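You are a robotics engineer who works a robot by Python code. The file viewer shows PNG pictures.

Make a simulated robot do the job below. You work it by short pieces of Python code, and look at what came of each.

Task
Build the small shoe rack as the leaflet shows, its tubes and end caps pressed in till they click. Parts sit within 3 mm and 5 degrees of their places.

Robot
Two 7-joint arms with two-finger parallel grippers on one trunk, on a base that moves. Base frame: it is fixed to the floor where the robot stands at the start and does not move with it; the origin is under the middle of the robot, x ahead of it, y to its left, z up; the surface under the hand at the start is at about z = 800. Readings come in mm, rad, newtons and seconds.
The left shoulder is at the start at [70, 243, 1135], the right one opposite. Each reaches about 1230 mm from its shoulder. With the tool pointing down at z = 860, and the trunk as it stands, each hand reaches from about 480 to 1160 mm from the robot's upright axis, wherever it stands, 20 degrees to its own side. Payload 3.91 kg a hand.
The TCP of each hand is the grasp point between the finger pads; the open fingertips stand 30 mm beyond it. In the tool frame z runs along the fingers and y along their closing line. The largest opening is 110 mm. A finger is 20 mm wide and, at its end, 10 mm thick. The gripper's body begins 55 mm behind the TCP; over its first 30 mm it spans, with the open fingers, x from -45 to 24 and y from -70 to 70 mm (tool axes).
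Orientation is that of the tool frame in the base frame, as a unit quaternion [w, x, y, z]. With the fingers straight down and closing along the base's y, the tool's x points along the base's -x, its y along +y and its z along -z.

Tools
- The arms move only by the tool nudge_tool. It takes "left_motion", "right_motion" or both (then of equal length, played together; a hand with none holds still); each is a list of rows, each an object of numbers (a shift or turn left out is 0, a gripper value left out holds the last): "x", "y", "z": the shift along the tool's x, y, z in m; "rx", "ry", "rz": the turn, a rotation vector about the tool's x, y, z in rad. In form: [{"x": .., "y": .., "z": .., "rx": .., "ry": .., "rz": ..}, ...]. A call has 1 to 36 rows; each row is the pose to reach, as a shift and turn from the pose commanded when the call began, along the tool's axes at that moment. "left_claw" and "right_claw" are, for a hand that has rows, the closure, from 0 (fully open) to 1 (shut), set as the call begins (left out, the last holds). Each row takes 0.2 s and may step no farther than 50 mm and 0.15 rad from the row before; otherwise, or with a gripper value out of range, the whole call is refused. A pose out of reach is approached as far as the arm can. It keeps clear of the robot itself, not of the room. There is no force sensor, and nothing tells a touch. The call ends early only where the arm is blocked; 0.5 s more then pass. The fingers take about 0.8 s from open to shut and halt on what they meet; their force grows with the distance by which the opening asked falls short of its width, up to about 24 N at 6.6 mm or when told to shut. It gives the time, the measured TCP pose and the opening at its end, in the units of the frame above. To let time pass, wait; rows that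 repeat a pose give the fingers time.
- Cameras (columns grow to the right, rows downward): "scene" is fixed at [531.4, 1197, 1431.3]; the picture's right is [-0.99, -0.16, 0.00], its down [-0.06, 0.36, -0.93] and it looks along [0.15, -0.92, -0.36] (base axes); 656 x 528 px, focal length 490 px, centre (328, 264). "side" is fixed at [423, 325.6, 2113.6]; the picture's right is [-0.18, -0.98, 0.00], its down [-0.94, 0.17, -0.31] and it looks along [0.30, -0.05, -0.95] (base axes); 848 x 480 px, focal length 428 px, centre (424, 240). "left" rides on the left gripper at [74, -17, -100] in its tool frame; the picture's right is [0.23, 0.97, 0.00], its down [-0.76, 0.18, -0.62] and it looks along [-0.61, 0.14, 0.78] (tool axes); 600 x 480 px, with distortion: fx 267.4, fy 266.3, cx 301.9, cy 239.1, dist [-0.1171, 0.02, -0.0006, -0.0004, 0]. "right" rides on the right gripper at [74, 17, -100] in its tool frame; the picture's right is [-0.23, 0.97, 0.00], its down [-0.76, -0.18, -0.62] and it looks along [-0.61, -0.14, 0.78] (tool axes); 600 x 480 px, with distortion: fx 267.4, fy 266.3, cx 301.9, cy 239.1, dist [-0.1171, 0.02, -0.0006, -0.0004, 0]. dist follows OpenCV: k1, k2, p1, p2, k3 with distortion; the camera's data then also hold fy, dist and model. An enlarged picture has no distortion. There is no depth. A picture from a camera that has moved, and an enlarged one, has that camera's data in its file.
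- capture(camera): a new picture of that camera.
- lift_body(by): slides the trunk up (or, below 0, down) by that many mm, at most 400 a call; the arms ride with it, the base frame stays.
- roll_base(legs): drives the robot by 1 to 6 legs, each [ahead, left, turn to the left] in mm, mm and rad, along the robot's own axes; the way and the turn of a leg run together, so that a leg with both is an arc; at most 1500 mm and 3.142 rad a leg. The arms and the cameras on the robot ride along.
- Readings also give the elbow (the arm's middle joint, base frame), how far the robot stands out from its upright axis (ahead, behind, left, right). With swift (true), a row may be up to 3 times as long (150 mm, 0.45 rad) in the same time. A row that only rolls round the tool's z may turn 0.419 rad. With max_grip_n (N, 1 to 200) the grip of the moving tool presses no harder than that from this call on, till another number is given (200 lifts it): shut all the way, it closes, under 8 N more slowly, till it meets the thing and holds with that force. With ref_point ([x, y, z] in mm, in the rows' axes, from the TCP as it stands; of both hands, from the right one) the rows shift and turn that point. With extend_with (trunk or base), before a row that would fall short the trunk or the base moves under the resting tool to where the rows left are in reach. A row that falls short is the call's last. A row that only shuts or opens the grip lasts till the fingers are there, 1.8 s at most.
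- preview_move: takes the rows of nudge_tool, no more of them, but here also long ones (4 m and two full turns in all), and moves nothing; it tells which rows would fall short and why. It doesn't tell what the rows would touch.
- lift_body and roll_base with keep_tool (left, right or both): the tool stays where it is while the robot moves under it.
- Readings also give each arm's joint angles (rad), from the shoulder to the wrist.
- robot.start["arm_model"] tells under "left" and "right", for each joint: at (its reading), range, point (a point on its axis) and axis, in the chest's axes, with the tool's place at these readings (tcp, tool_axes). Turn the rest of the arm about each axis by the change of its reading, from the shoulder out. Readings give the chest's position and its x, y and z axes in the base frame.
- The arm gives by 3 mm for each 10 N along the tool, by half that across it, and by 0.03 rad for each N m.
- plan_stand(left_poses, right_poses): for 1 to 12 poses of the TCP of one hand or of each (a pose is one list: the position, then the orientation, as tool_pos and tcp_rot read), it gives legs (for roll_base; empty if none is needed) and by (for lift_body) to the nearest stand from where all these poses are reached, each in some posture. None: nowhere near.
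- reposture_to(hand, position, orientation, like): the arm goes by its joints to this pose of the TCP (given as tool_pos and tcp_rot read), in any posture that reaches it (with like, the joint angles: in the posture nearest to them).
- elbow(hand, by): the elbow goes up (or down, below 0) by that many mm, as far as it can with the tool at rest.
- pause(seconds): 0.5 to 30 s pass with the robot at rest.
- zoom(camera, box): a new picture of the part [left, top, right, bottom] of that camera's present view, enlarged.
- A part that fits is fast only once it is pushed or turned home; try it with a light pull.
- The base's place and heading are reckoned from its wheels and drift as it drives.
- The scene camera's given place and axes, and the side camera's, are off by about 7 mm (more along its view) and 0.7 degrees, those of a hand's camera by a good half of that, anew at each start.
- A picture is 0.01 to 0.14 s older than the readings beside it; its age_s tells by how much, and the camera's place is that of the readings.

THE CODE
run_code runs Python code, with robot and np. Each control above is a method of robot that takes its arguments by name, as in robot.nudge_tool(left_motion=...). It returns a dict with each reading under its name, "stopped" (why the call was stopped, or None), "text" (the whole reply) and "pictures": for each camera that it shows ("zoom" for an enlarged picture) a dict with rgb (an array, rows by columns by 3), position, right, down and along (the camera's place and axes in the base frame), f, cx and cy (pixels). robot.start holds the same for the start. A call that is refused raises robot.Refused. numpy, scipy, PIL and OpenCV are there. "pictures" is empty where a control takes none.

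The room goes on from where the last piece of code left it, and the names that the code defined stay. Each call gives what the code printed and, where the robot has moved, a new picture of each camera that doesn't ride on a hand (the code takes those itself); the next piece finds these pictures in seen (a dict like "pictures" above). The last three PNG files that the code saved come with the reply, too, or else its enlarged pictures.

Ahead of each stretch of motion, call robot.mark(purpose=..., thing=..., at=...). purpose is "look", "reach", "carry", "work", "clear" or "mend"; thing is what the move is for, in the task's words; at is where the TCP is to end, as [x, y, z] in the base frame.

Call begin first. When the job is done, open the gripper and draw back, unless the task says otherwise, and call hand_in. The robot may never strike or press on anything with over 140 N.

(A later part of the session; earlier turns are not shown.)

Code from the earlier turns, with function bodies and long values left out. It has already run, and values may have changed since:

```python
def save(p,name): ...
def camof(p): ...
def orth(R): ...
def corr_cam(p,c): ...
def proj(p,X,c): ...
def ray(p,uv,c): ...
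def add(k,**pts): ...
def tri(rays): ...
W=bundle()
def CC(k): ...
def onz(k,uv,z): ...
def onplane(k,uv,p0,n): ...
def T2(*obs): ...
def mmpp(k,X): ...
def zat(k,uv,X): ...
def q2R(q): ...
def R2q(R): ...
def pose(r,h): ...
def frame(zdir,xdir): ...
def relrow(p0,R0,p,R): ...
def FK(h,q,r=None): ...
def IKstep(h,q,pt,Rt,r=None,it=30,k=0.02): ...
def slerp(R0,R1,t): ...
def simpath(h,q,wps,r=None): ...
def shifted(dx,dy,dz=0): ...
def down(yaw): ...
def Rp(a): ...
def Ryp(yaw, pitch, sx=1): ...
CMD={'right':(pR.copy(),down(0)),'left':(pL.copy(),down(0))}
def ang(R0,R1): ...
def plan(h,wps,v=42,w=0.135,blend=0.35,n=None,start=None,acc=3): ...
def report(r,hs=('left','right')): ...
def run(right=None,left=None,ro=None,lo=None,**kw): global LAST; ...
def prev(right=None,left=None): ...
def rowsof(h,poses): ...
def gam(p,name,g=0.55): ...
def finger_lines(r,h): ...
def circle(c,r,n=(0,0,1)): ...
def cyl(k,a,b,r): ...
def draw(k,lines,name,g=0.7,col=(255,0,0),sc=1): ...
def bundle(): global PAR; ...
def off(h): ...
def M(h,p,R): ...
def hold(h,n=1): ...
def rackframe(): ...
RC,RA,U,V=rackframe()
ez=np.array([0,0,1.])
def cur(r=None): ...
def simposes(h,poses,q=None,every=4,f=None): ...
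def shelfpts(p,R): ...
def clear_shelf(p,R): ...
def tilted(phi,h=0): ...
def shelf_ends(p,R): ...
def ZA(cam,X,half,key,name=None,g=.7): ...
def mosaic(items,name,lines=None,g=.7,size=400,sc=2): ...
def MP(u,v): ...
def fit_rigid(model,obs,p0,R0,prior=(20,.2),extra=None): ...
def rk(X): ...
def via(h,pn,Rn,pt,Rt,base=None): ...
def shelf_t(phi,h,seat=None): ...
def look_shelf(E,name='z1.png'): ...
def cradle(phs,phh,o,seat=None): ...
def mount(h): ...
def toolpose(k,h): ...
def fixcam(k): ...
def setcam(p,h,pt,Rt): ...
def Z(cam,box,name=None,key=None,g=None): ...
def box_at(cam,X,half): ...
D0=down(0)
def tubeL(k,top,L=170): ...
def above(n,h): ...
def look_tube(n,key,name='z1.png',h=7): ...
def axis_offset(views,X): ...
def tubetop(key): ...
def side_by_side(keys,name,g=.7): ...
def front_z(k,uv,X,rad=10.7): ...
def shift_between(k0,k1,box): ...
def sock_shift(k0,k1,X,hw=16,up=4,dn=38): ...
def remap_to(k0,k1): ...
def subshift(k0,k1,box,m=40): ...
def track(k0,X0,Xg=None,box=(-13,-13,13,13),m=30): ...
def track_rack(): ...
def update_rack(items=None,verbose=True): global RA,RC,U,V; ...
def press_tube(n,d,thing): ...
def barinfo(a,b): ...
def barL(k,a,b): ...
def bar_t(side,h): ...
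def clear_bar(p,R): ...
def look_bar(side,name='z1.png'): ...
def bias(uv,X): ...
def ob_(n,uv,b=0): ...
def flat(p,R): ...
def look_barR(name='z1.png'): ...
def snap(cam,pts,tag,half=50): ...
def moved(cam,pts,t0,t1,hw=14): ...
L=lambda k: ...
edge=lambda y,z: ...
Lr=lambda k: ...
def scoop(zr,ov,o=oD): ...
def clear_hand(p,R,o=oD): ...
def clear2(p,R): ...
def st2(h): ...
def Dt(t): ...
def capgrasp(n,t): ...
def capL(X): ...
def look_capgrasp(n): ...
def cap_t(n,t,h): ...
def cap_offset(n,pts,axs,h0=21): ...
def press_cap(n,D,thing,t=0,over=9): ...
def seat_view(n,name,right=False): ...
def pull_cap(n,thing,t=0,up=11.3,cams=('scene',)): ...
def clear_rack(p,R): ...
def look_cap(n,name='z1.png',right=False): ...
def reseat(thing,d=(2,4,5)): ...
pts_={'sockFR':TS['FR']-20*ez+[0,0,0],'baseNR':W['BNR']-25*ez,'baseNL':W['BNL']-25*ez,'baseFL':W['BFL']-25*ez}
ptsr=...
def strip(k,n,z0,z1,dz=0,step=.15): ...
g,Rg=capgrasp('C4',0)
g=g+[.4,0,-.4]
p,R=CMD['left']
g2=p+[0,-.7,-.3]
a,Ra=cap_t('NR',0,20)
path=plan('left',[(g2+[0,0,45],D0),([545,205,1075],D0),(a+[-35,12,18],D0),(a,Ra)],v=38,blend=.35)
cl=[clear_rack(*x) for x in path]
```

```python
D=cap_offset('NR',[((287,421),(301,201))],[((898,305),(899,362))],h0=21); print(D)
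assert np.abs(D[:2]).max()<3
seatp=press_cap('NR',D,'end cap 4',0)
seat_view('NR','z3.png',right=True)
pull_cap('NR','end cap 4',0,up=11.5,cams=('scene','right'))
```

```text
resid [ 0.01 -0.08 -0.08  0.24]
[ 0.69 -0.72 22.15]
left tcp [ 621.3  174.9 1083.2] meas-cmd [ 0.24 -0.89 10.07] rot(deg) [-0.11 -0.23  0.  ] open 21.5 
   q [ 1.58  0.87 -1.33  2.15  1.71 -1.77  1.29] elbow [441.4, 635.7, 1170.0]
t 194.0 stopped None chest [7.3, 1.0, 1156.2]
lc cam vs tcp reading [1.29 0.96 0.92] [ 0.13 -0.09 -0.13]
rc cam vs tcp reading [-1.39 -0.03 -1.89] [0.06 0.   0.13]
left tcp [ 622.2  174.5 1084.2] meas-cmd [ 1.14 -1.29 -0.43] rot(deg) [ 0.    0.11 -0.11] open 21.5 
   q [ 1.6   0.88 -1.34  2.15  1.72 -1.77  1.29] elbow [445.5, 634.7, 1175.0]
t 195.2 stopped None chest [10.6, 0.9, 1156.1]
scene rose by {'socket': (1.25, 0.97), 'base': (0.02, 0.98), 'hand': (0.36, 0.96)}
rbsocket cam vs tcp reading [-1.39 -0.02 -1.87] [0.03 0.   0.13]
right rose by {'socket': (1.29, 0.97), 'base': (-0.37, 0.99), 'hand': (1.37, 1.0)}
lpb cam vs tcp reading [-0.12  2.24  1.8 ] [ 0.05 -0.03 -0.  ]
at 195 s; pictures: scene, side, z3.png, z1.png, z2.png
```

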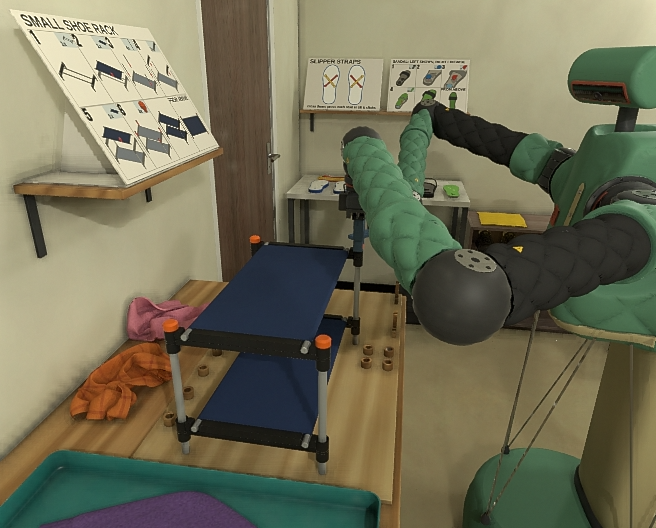

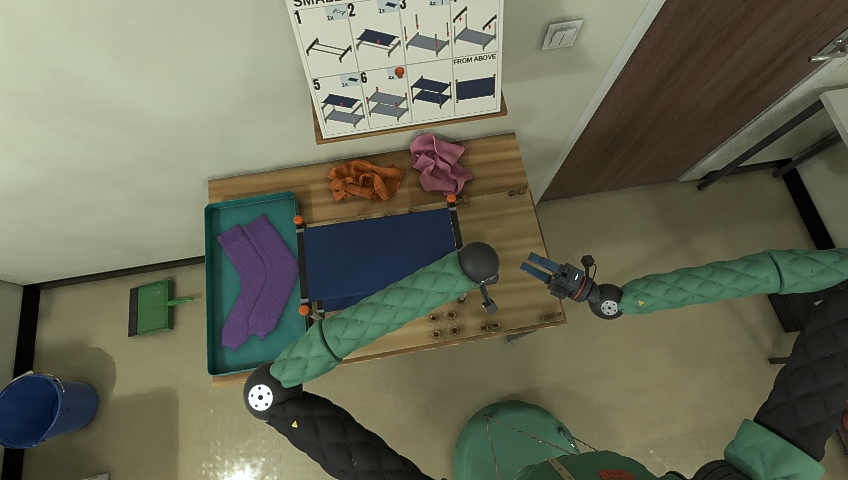

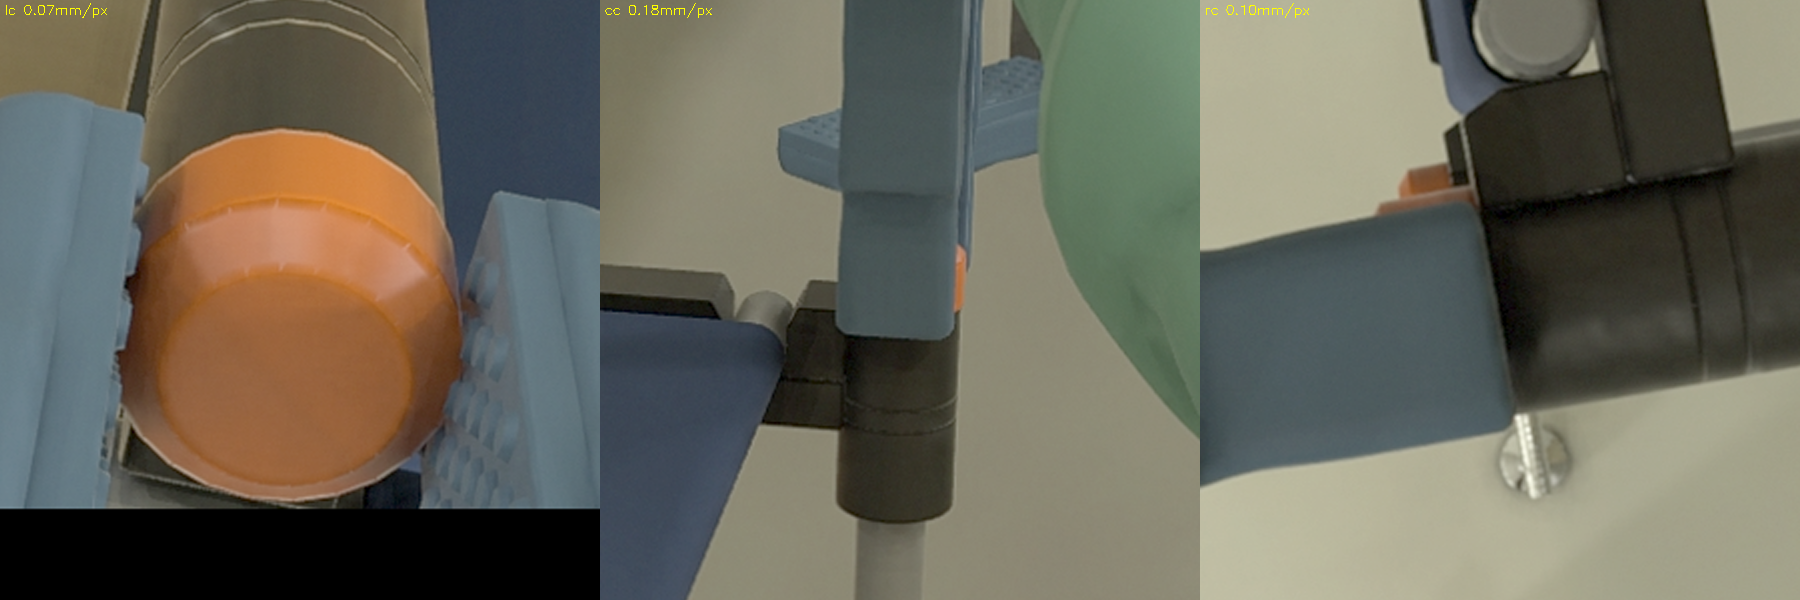

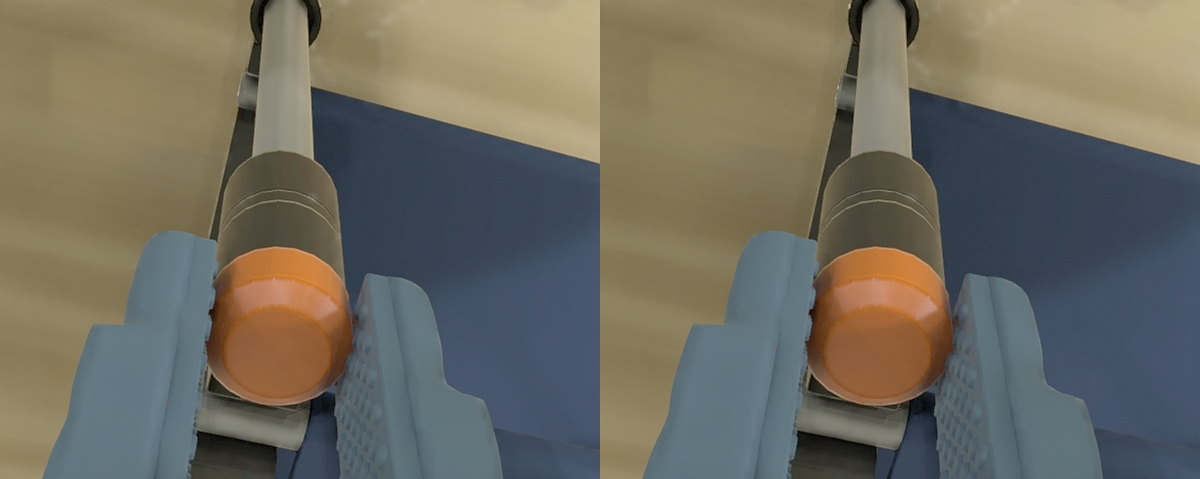

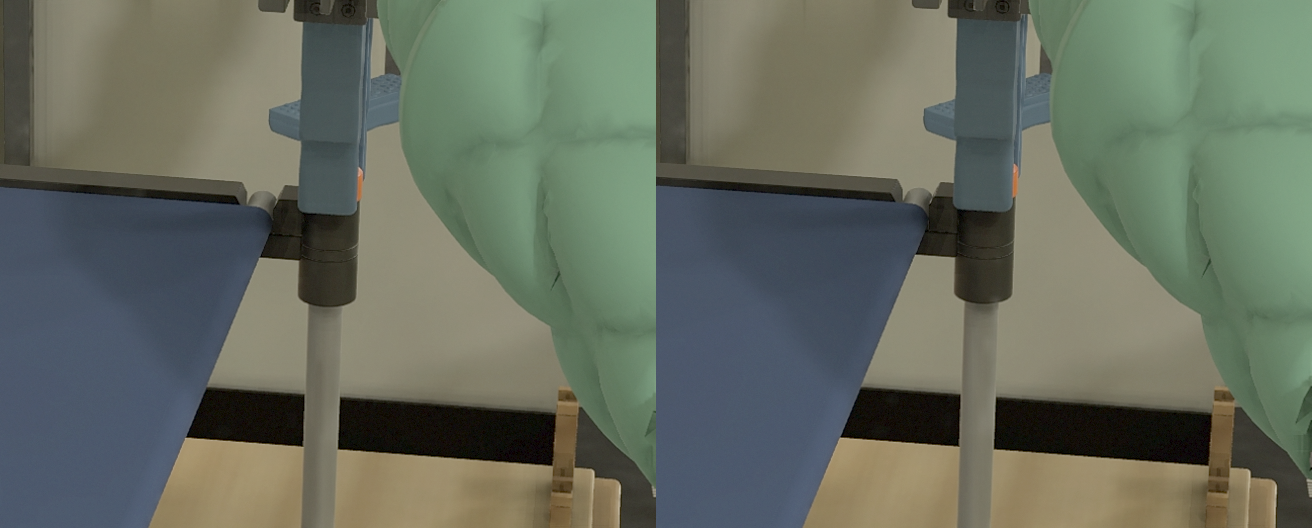

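```python
reseat('end cap 4',(2,3.5,4.5))
p,R=CMD['left']; end=np.array([505,290,1150.])
path=hold('left',2)+plan('left',[(p+[0,0,48],R),(end,D0)],v=34,blend=.3)
prev(left=path)
robot.mark(purpose="clear",thing="end cap 4",at=list(end))
r=run(left=path,lo=70)
update_rack([('c1','BNL',(-13,6,13,45)),('c2','BFL',(-13,6,13,45))])
TS={n:W['B'+n]+174*ez for n in ['FL','FR','NL','NR']}
look_shelf(shelf_ends(*shelf_t(0,0,RC+94*U+166*ez)),'z1.png')
look_shelf(shelf_ends(*shelf_t(0,0,RC+94*U-8*ez)),'z2.png')
it=[]
for n in TS: ZA('scene',TS[n]-14*ez,54,'cz'+n); it.append(('cz'+n,TS[n]-14*ez))
for n in ['FR','NR']: ZA('right',TS[n]-14*ez,50,'rz'+n); it.append(('rz'+n,TS[n]-14*ez))
mosaic(it,'z3.png',[circle(TS[n]+dz*ez,r_) for n in TS for dz,r_ in ((-40,10.7),(12,8))],size=520,g=.6)
```

```text
left tcp [ 621.   176.2 1082.9] meas-cmd [-0.06  0.41  2.77] rot(deg) [ 0.    0.   -0.11] open 21.5 
   q [ 1.59  0.88 -1.34  2.16  1.72 -1.77  1.29] elbow [442.4, 632.9, 1172.1]
t 195.8 stopped None chest [8.9, -0.8, 1155.4]
every row is in reach
left tcp [ 505.6  290.  1149. ] meas-cmd [ 0.6  0.  -1. ] rot(deg) [-0.11  0.11 -0.11] open 70.0 
   q [ 1.65  1.18 -1.2   2.36  1.91 -1.85  1.24] elbow [310.6, 729.0, 1194.2]
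t 199.2 stopped None chest [9.3, 1.1, 1160.4]
c1 BNL [0.19 0.34 0.  ] 0.98
c2 BFL [ 0.1  -0.07  0.  ] 0.98
rack [747.2  377.08 878.77] -1.4690683984719457
rzFR cam vs tcp reading [-1.17  0.49 -1.01] [0.01 0.03 0.12]
at 199 s; pictures: scene, side, z1.png, z2.png, z3.png
```

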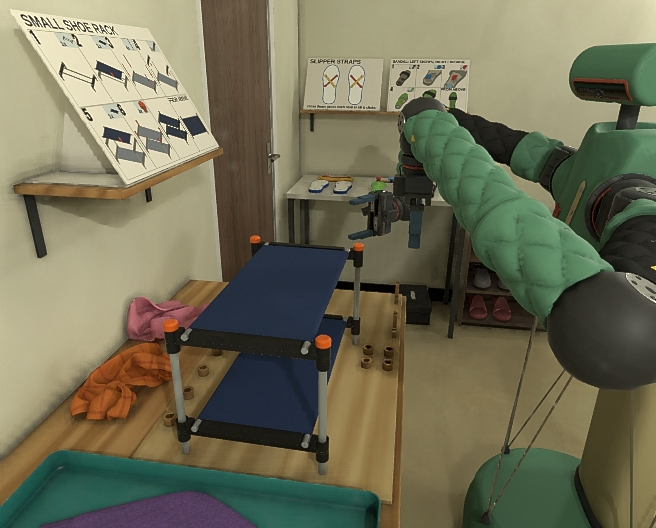

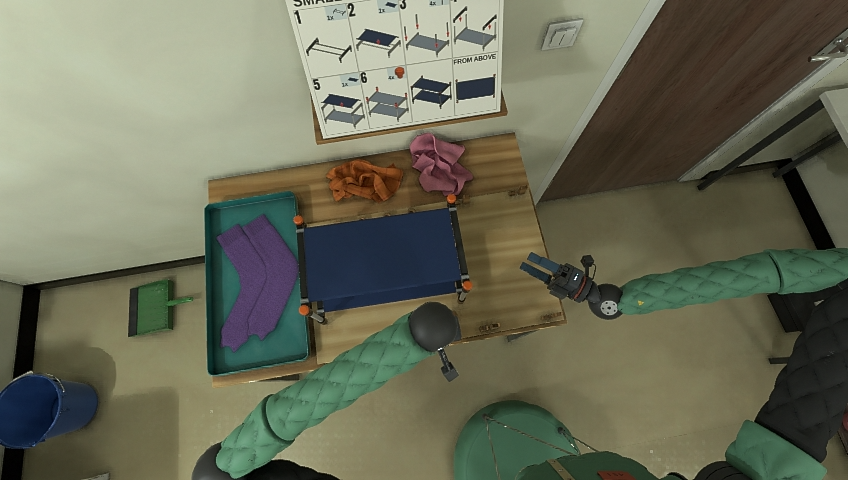

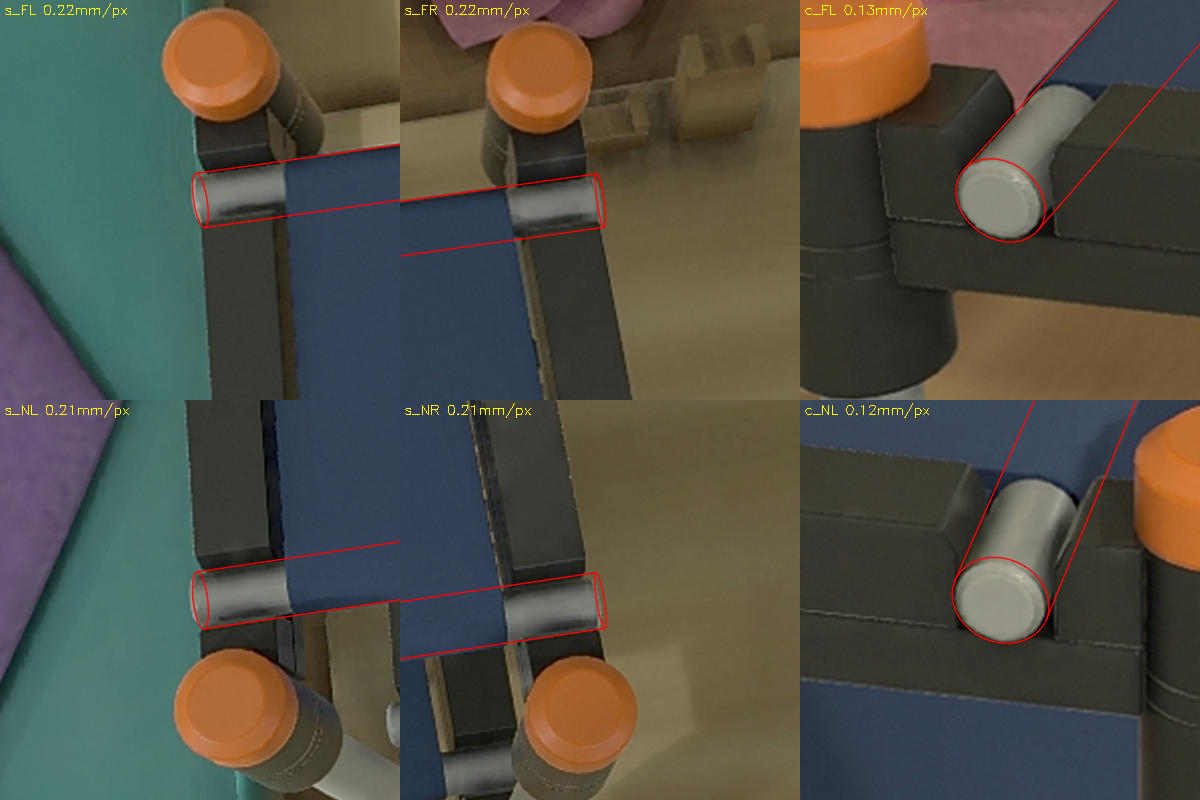

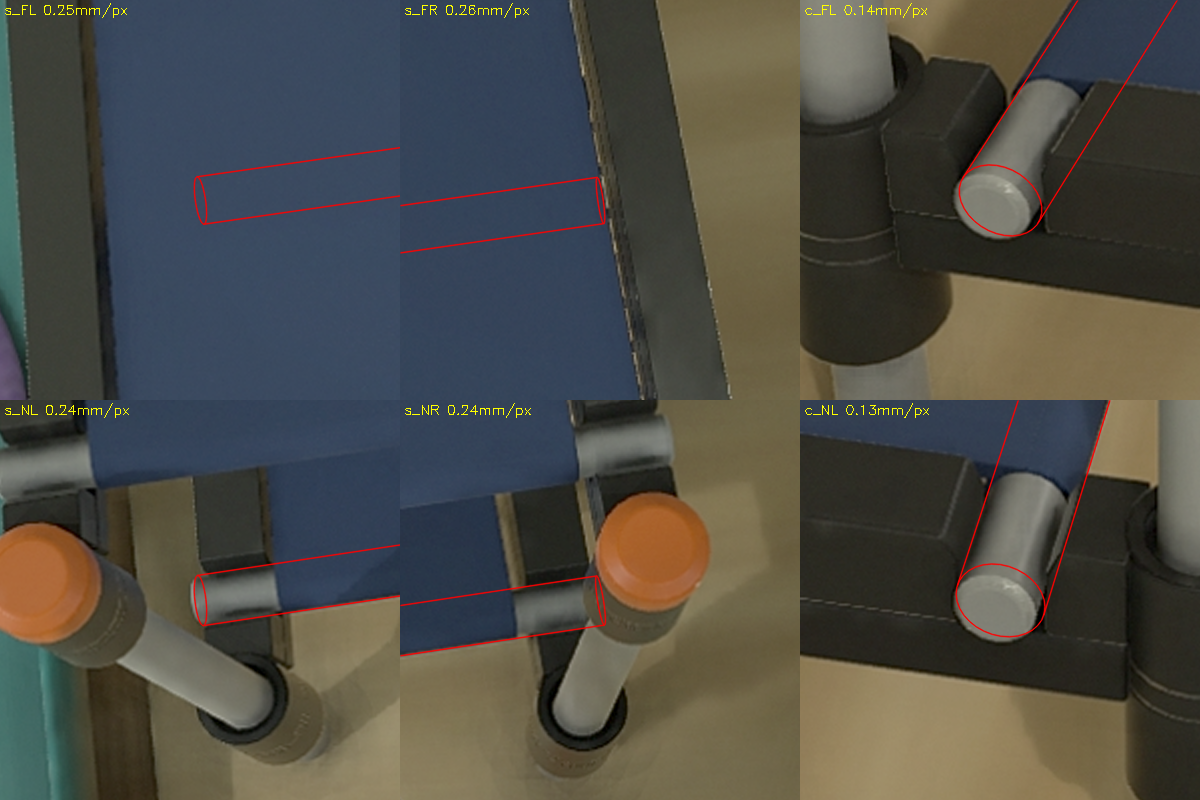

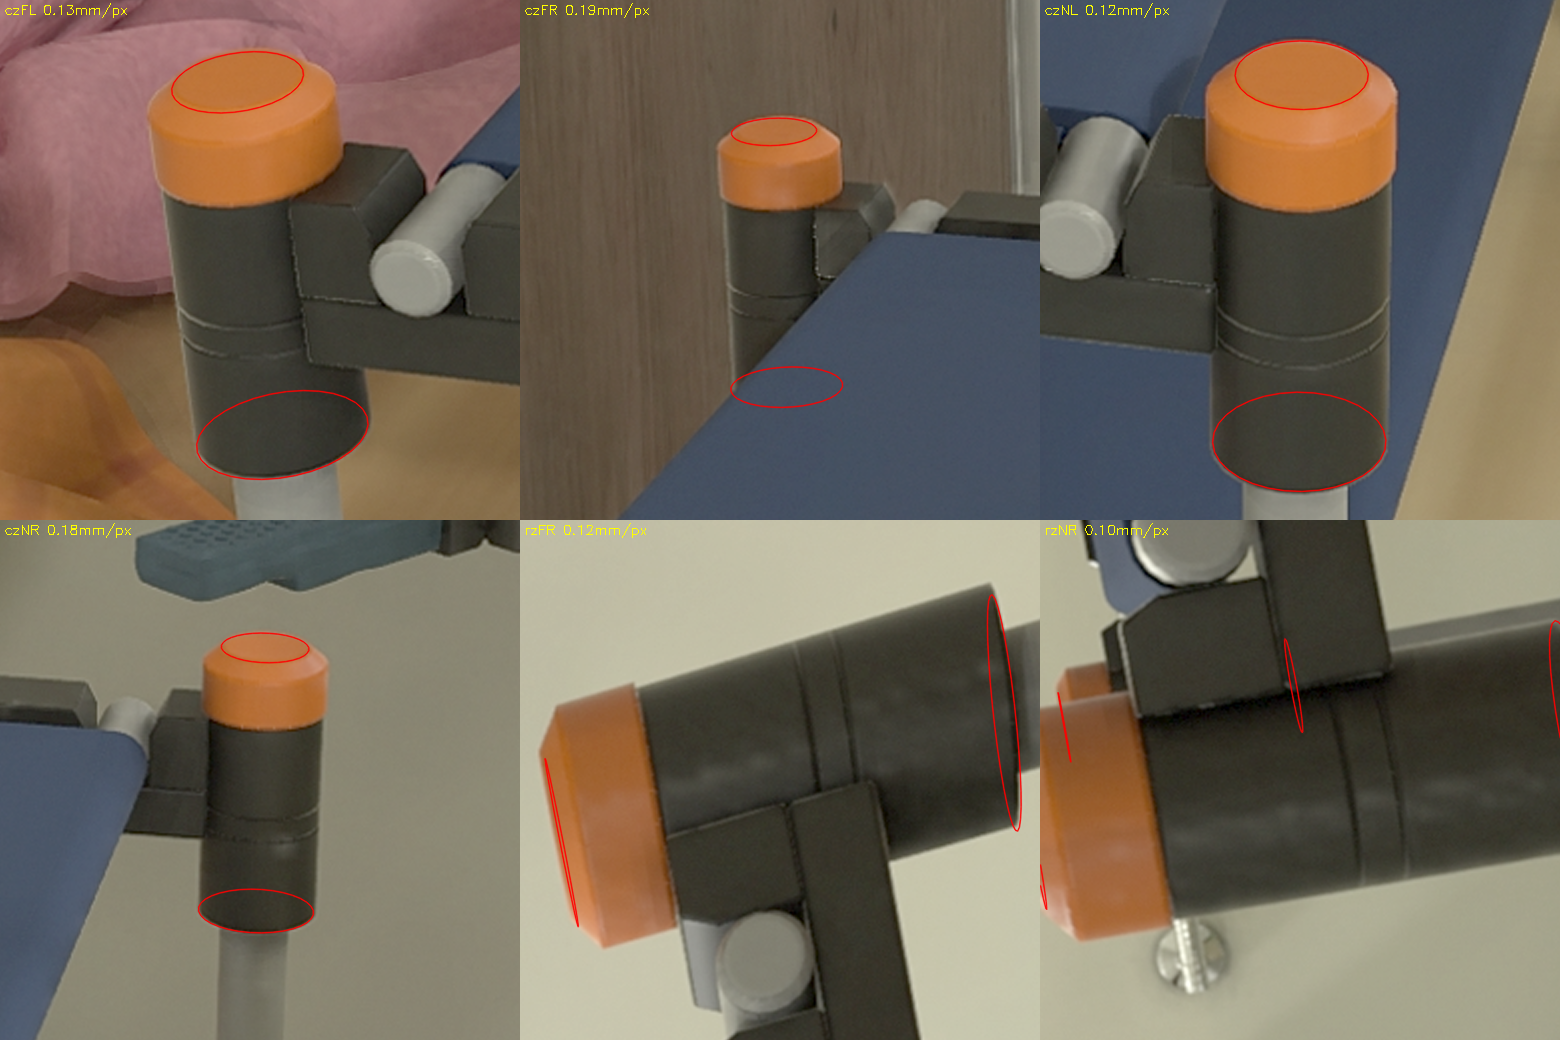

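Request:
hand_in()

```text
Handed in.
```

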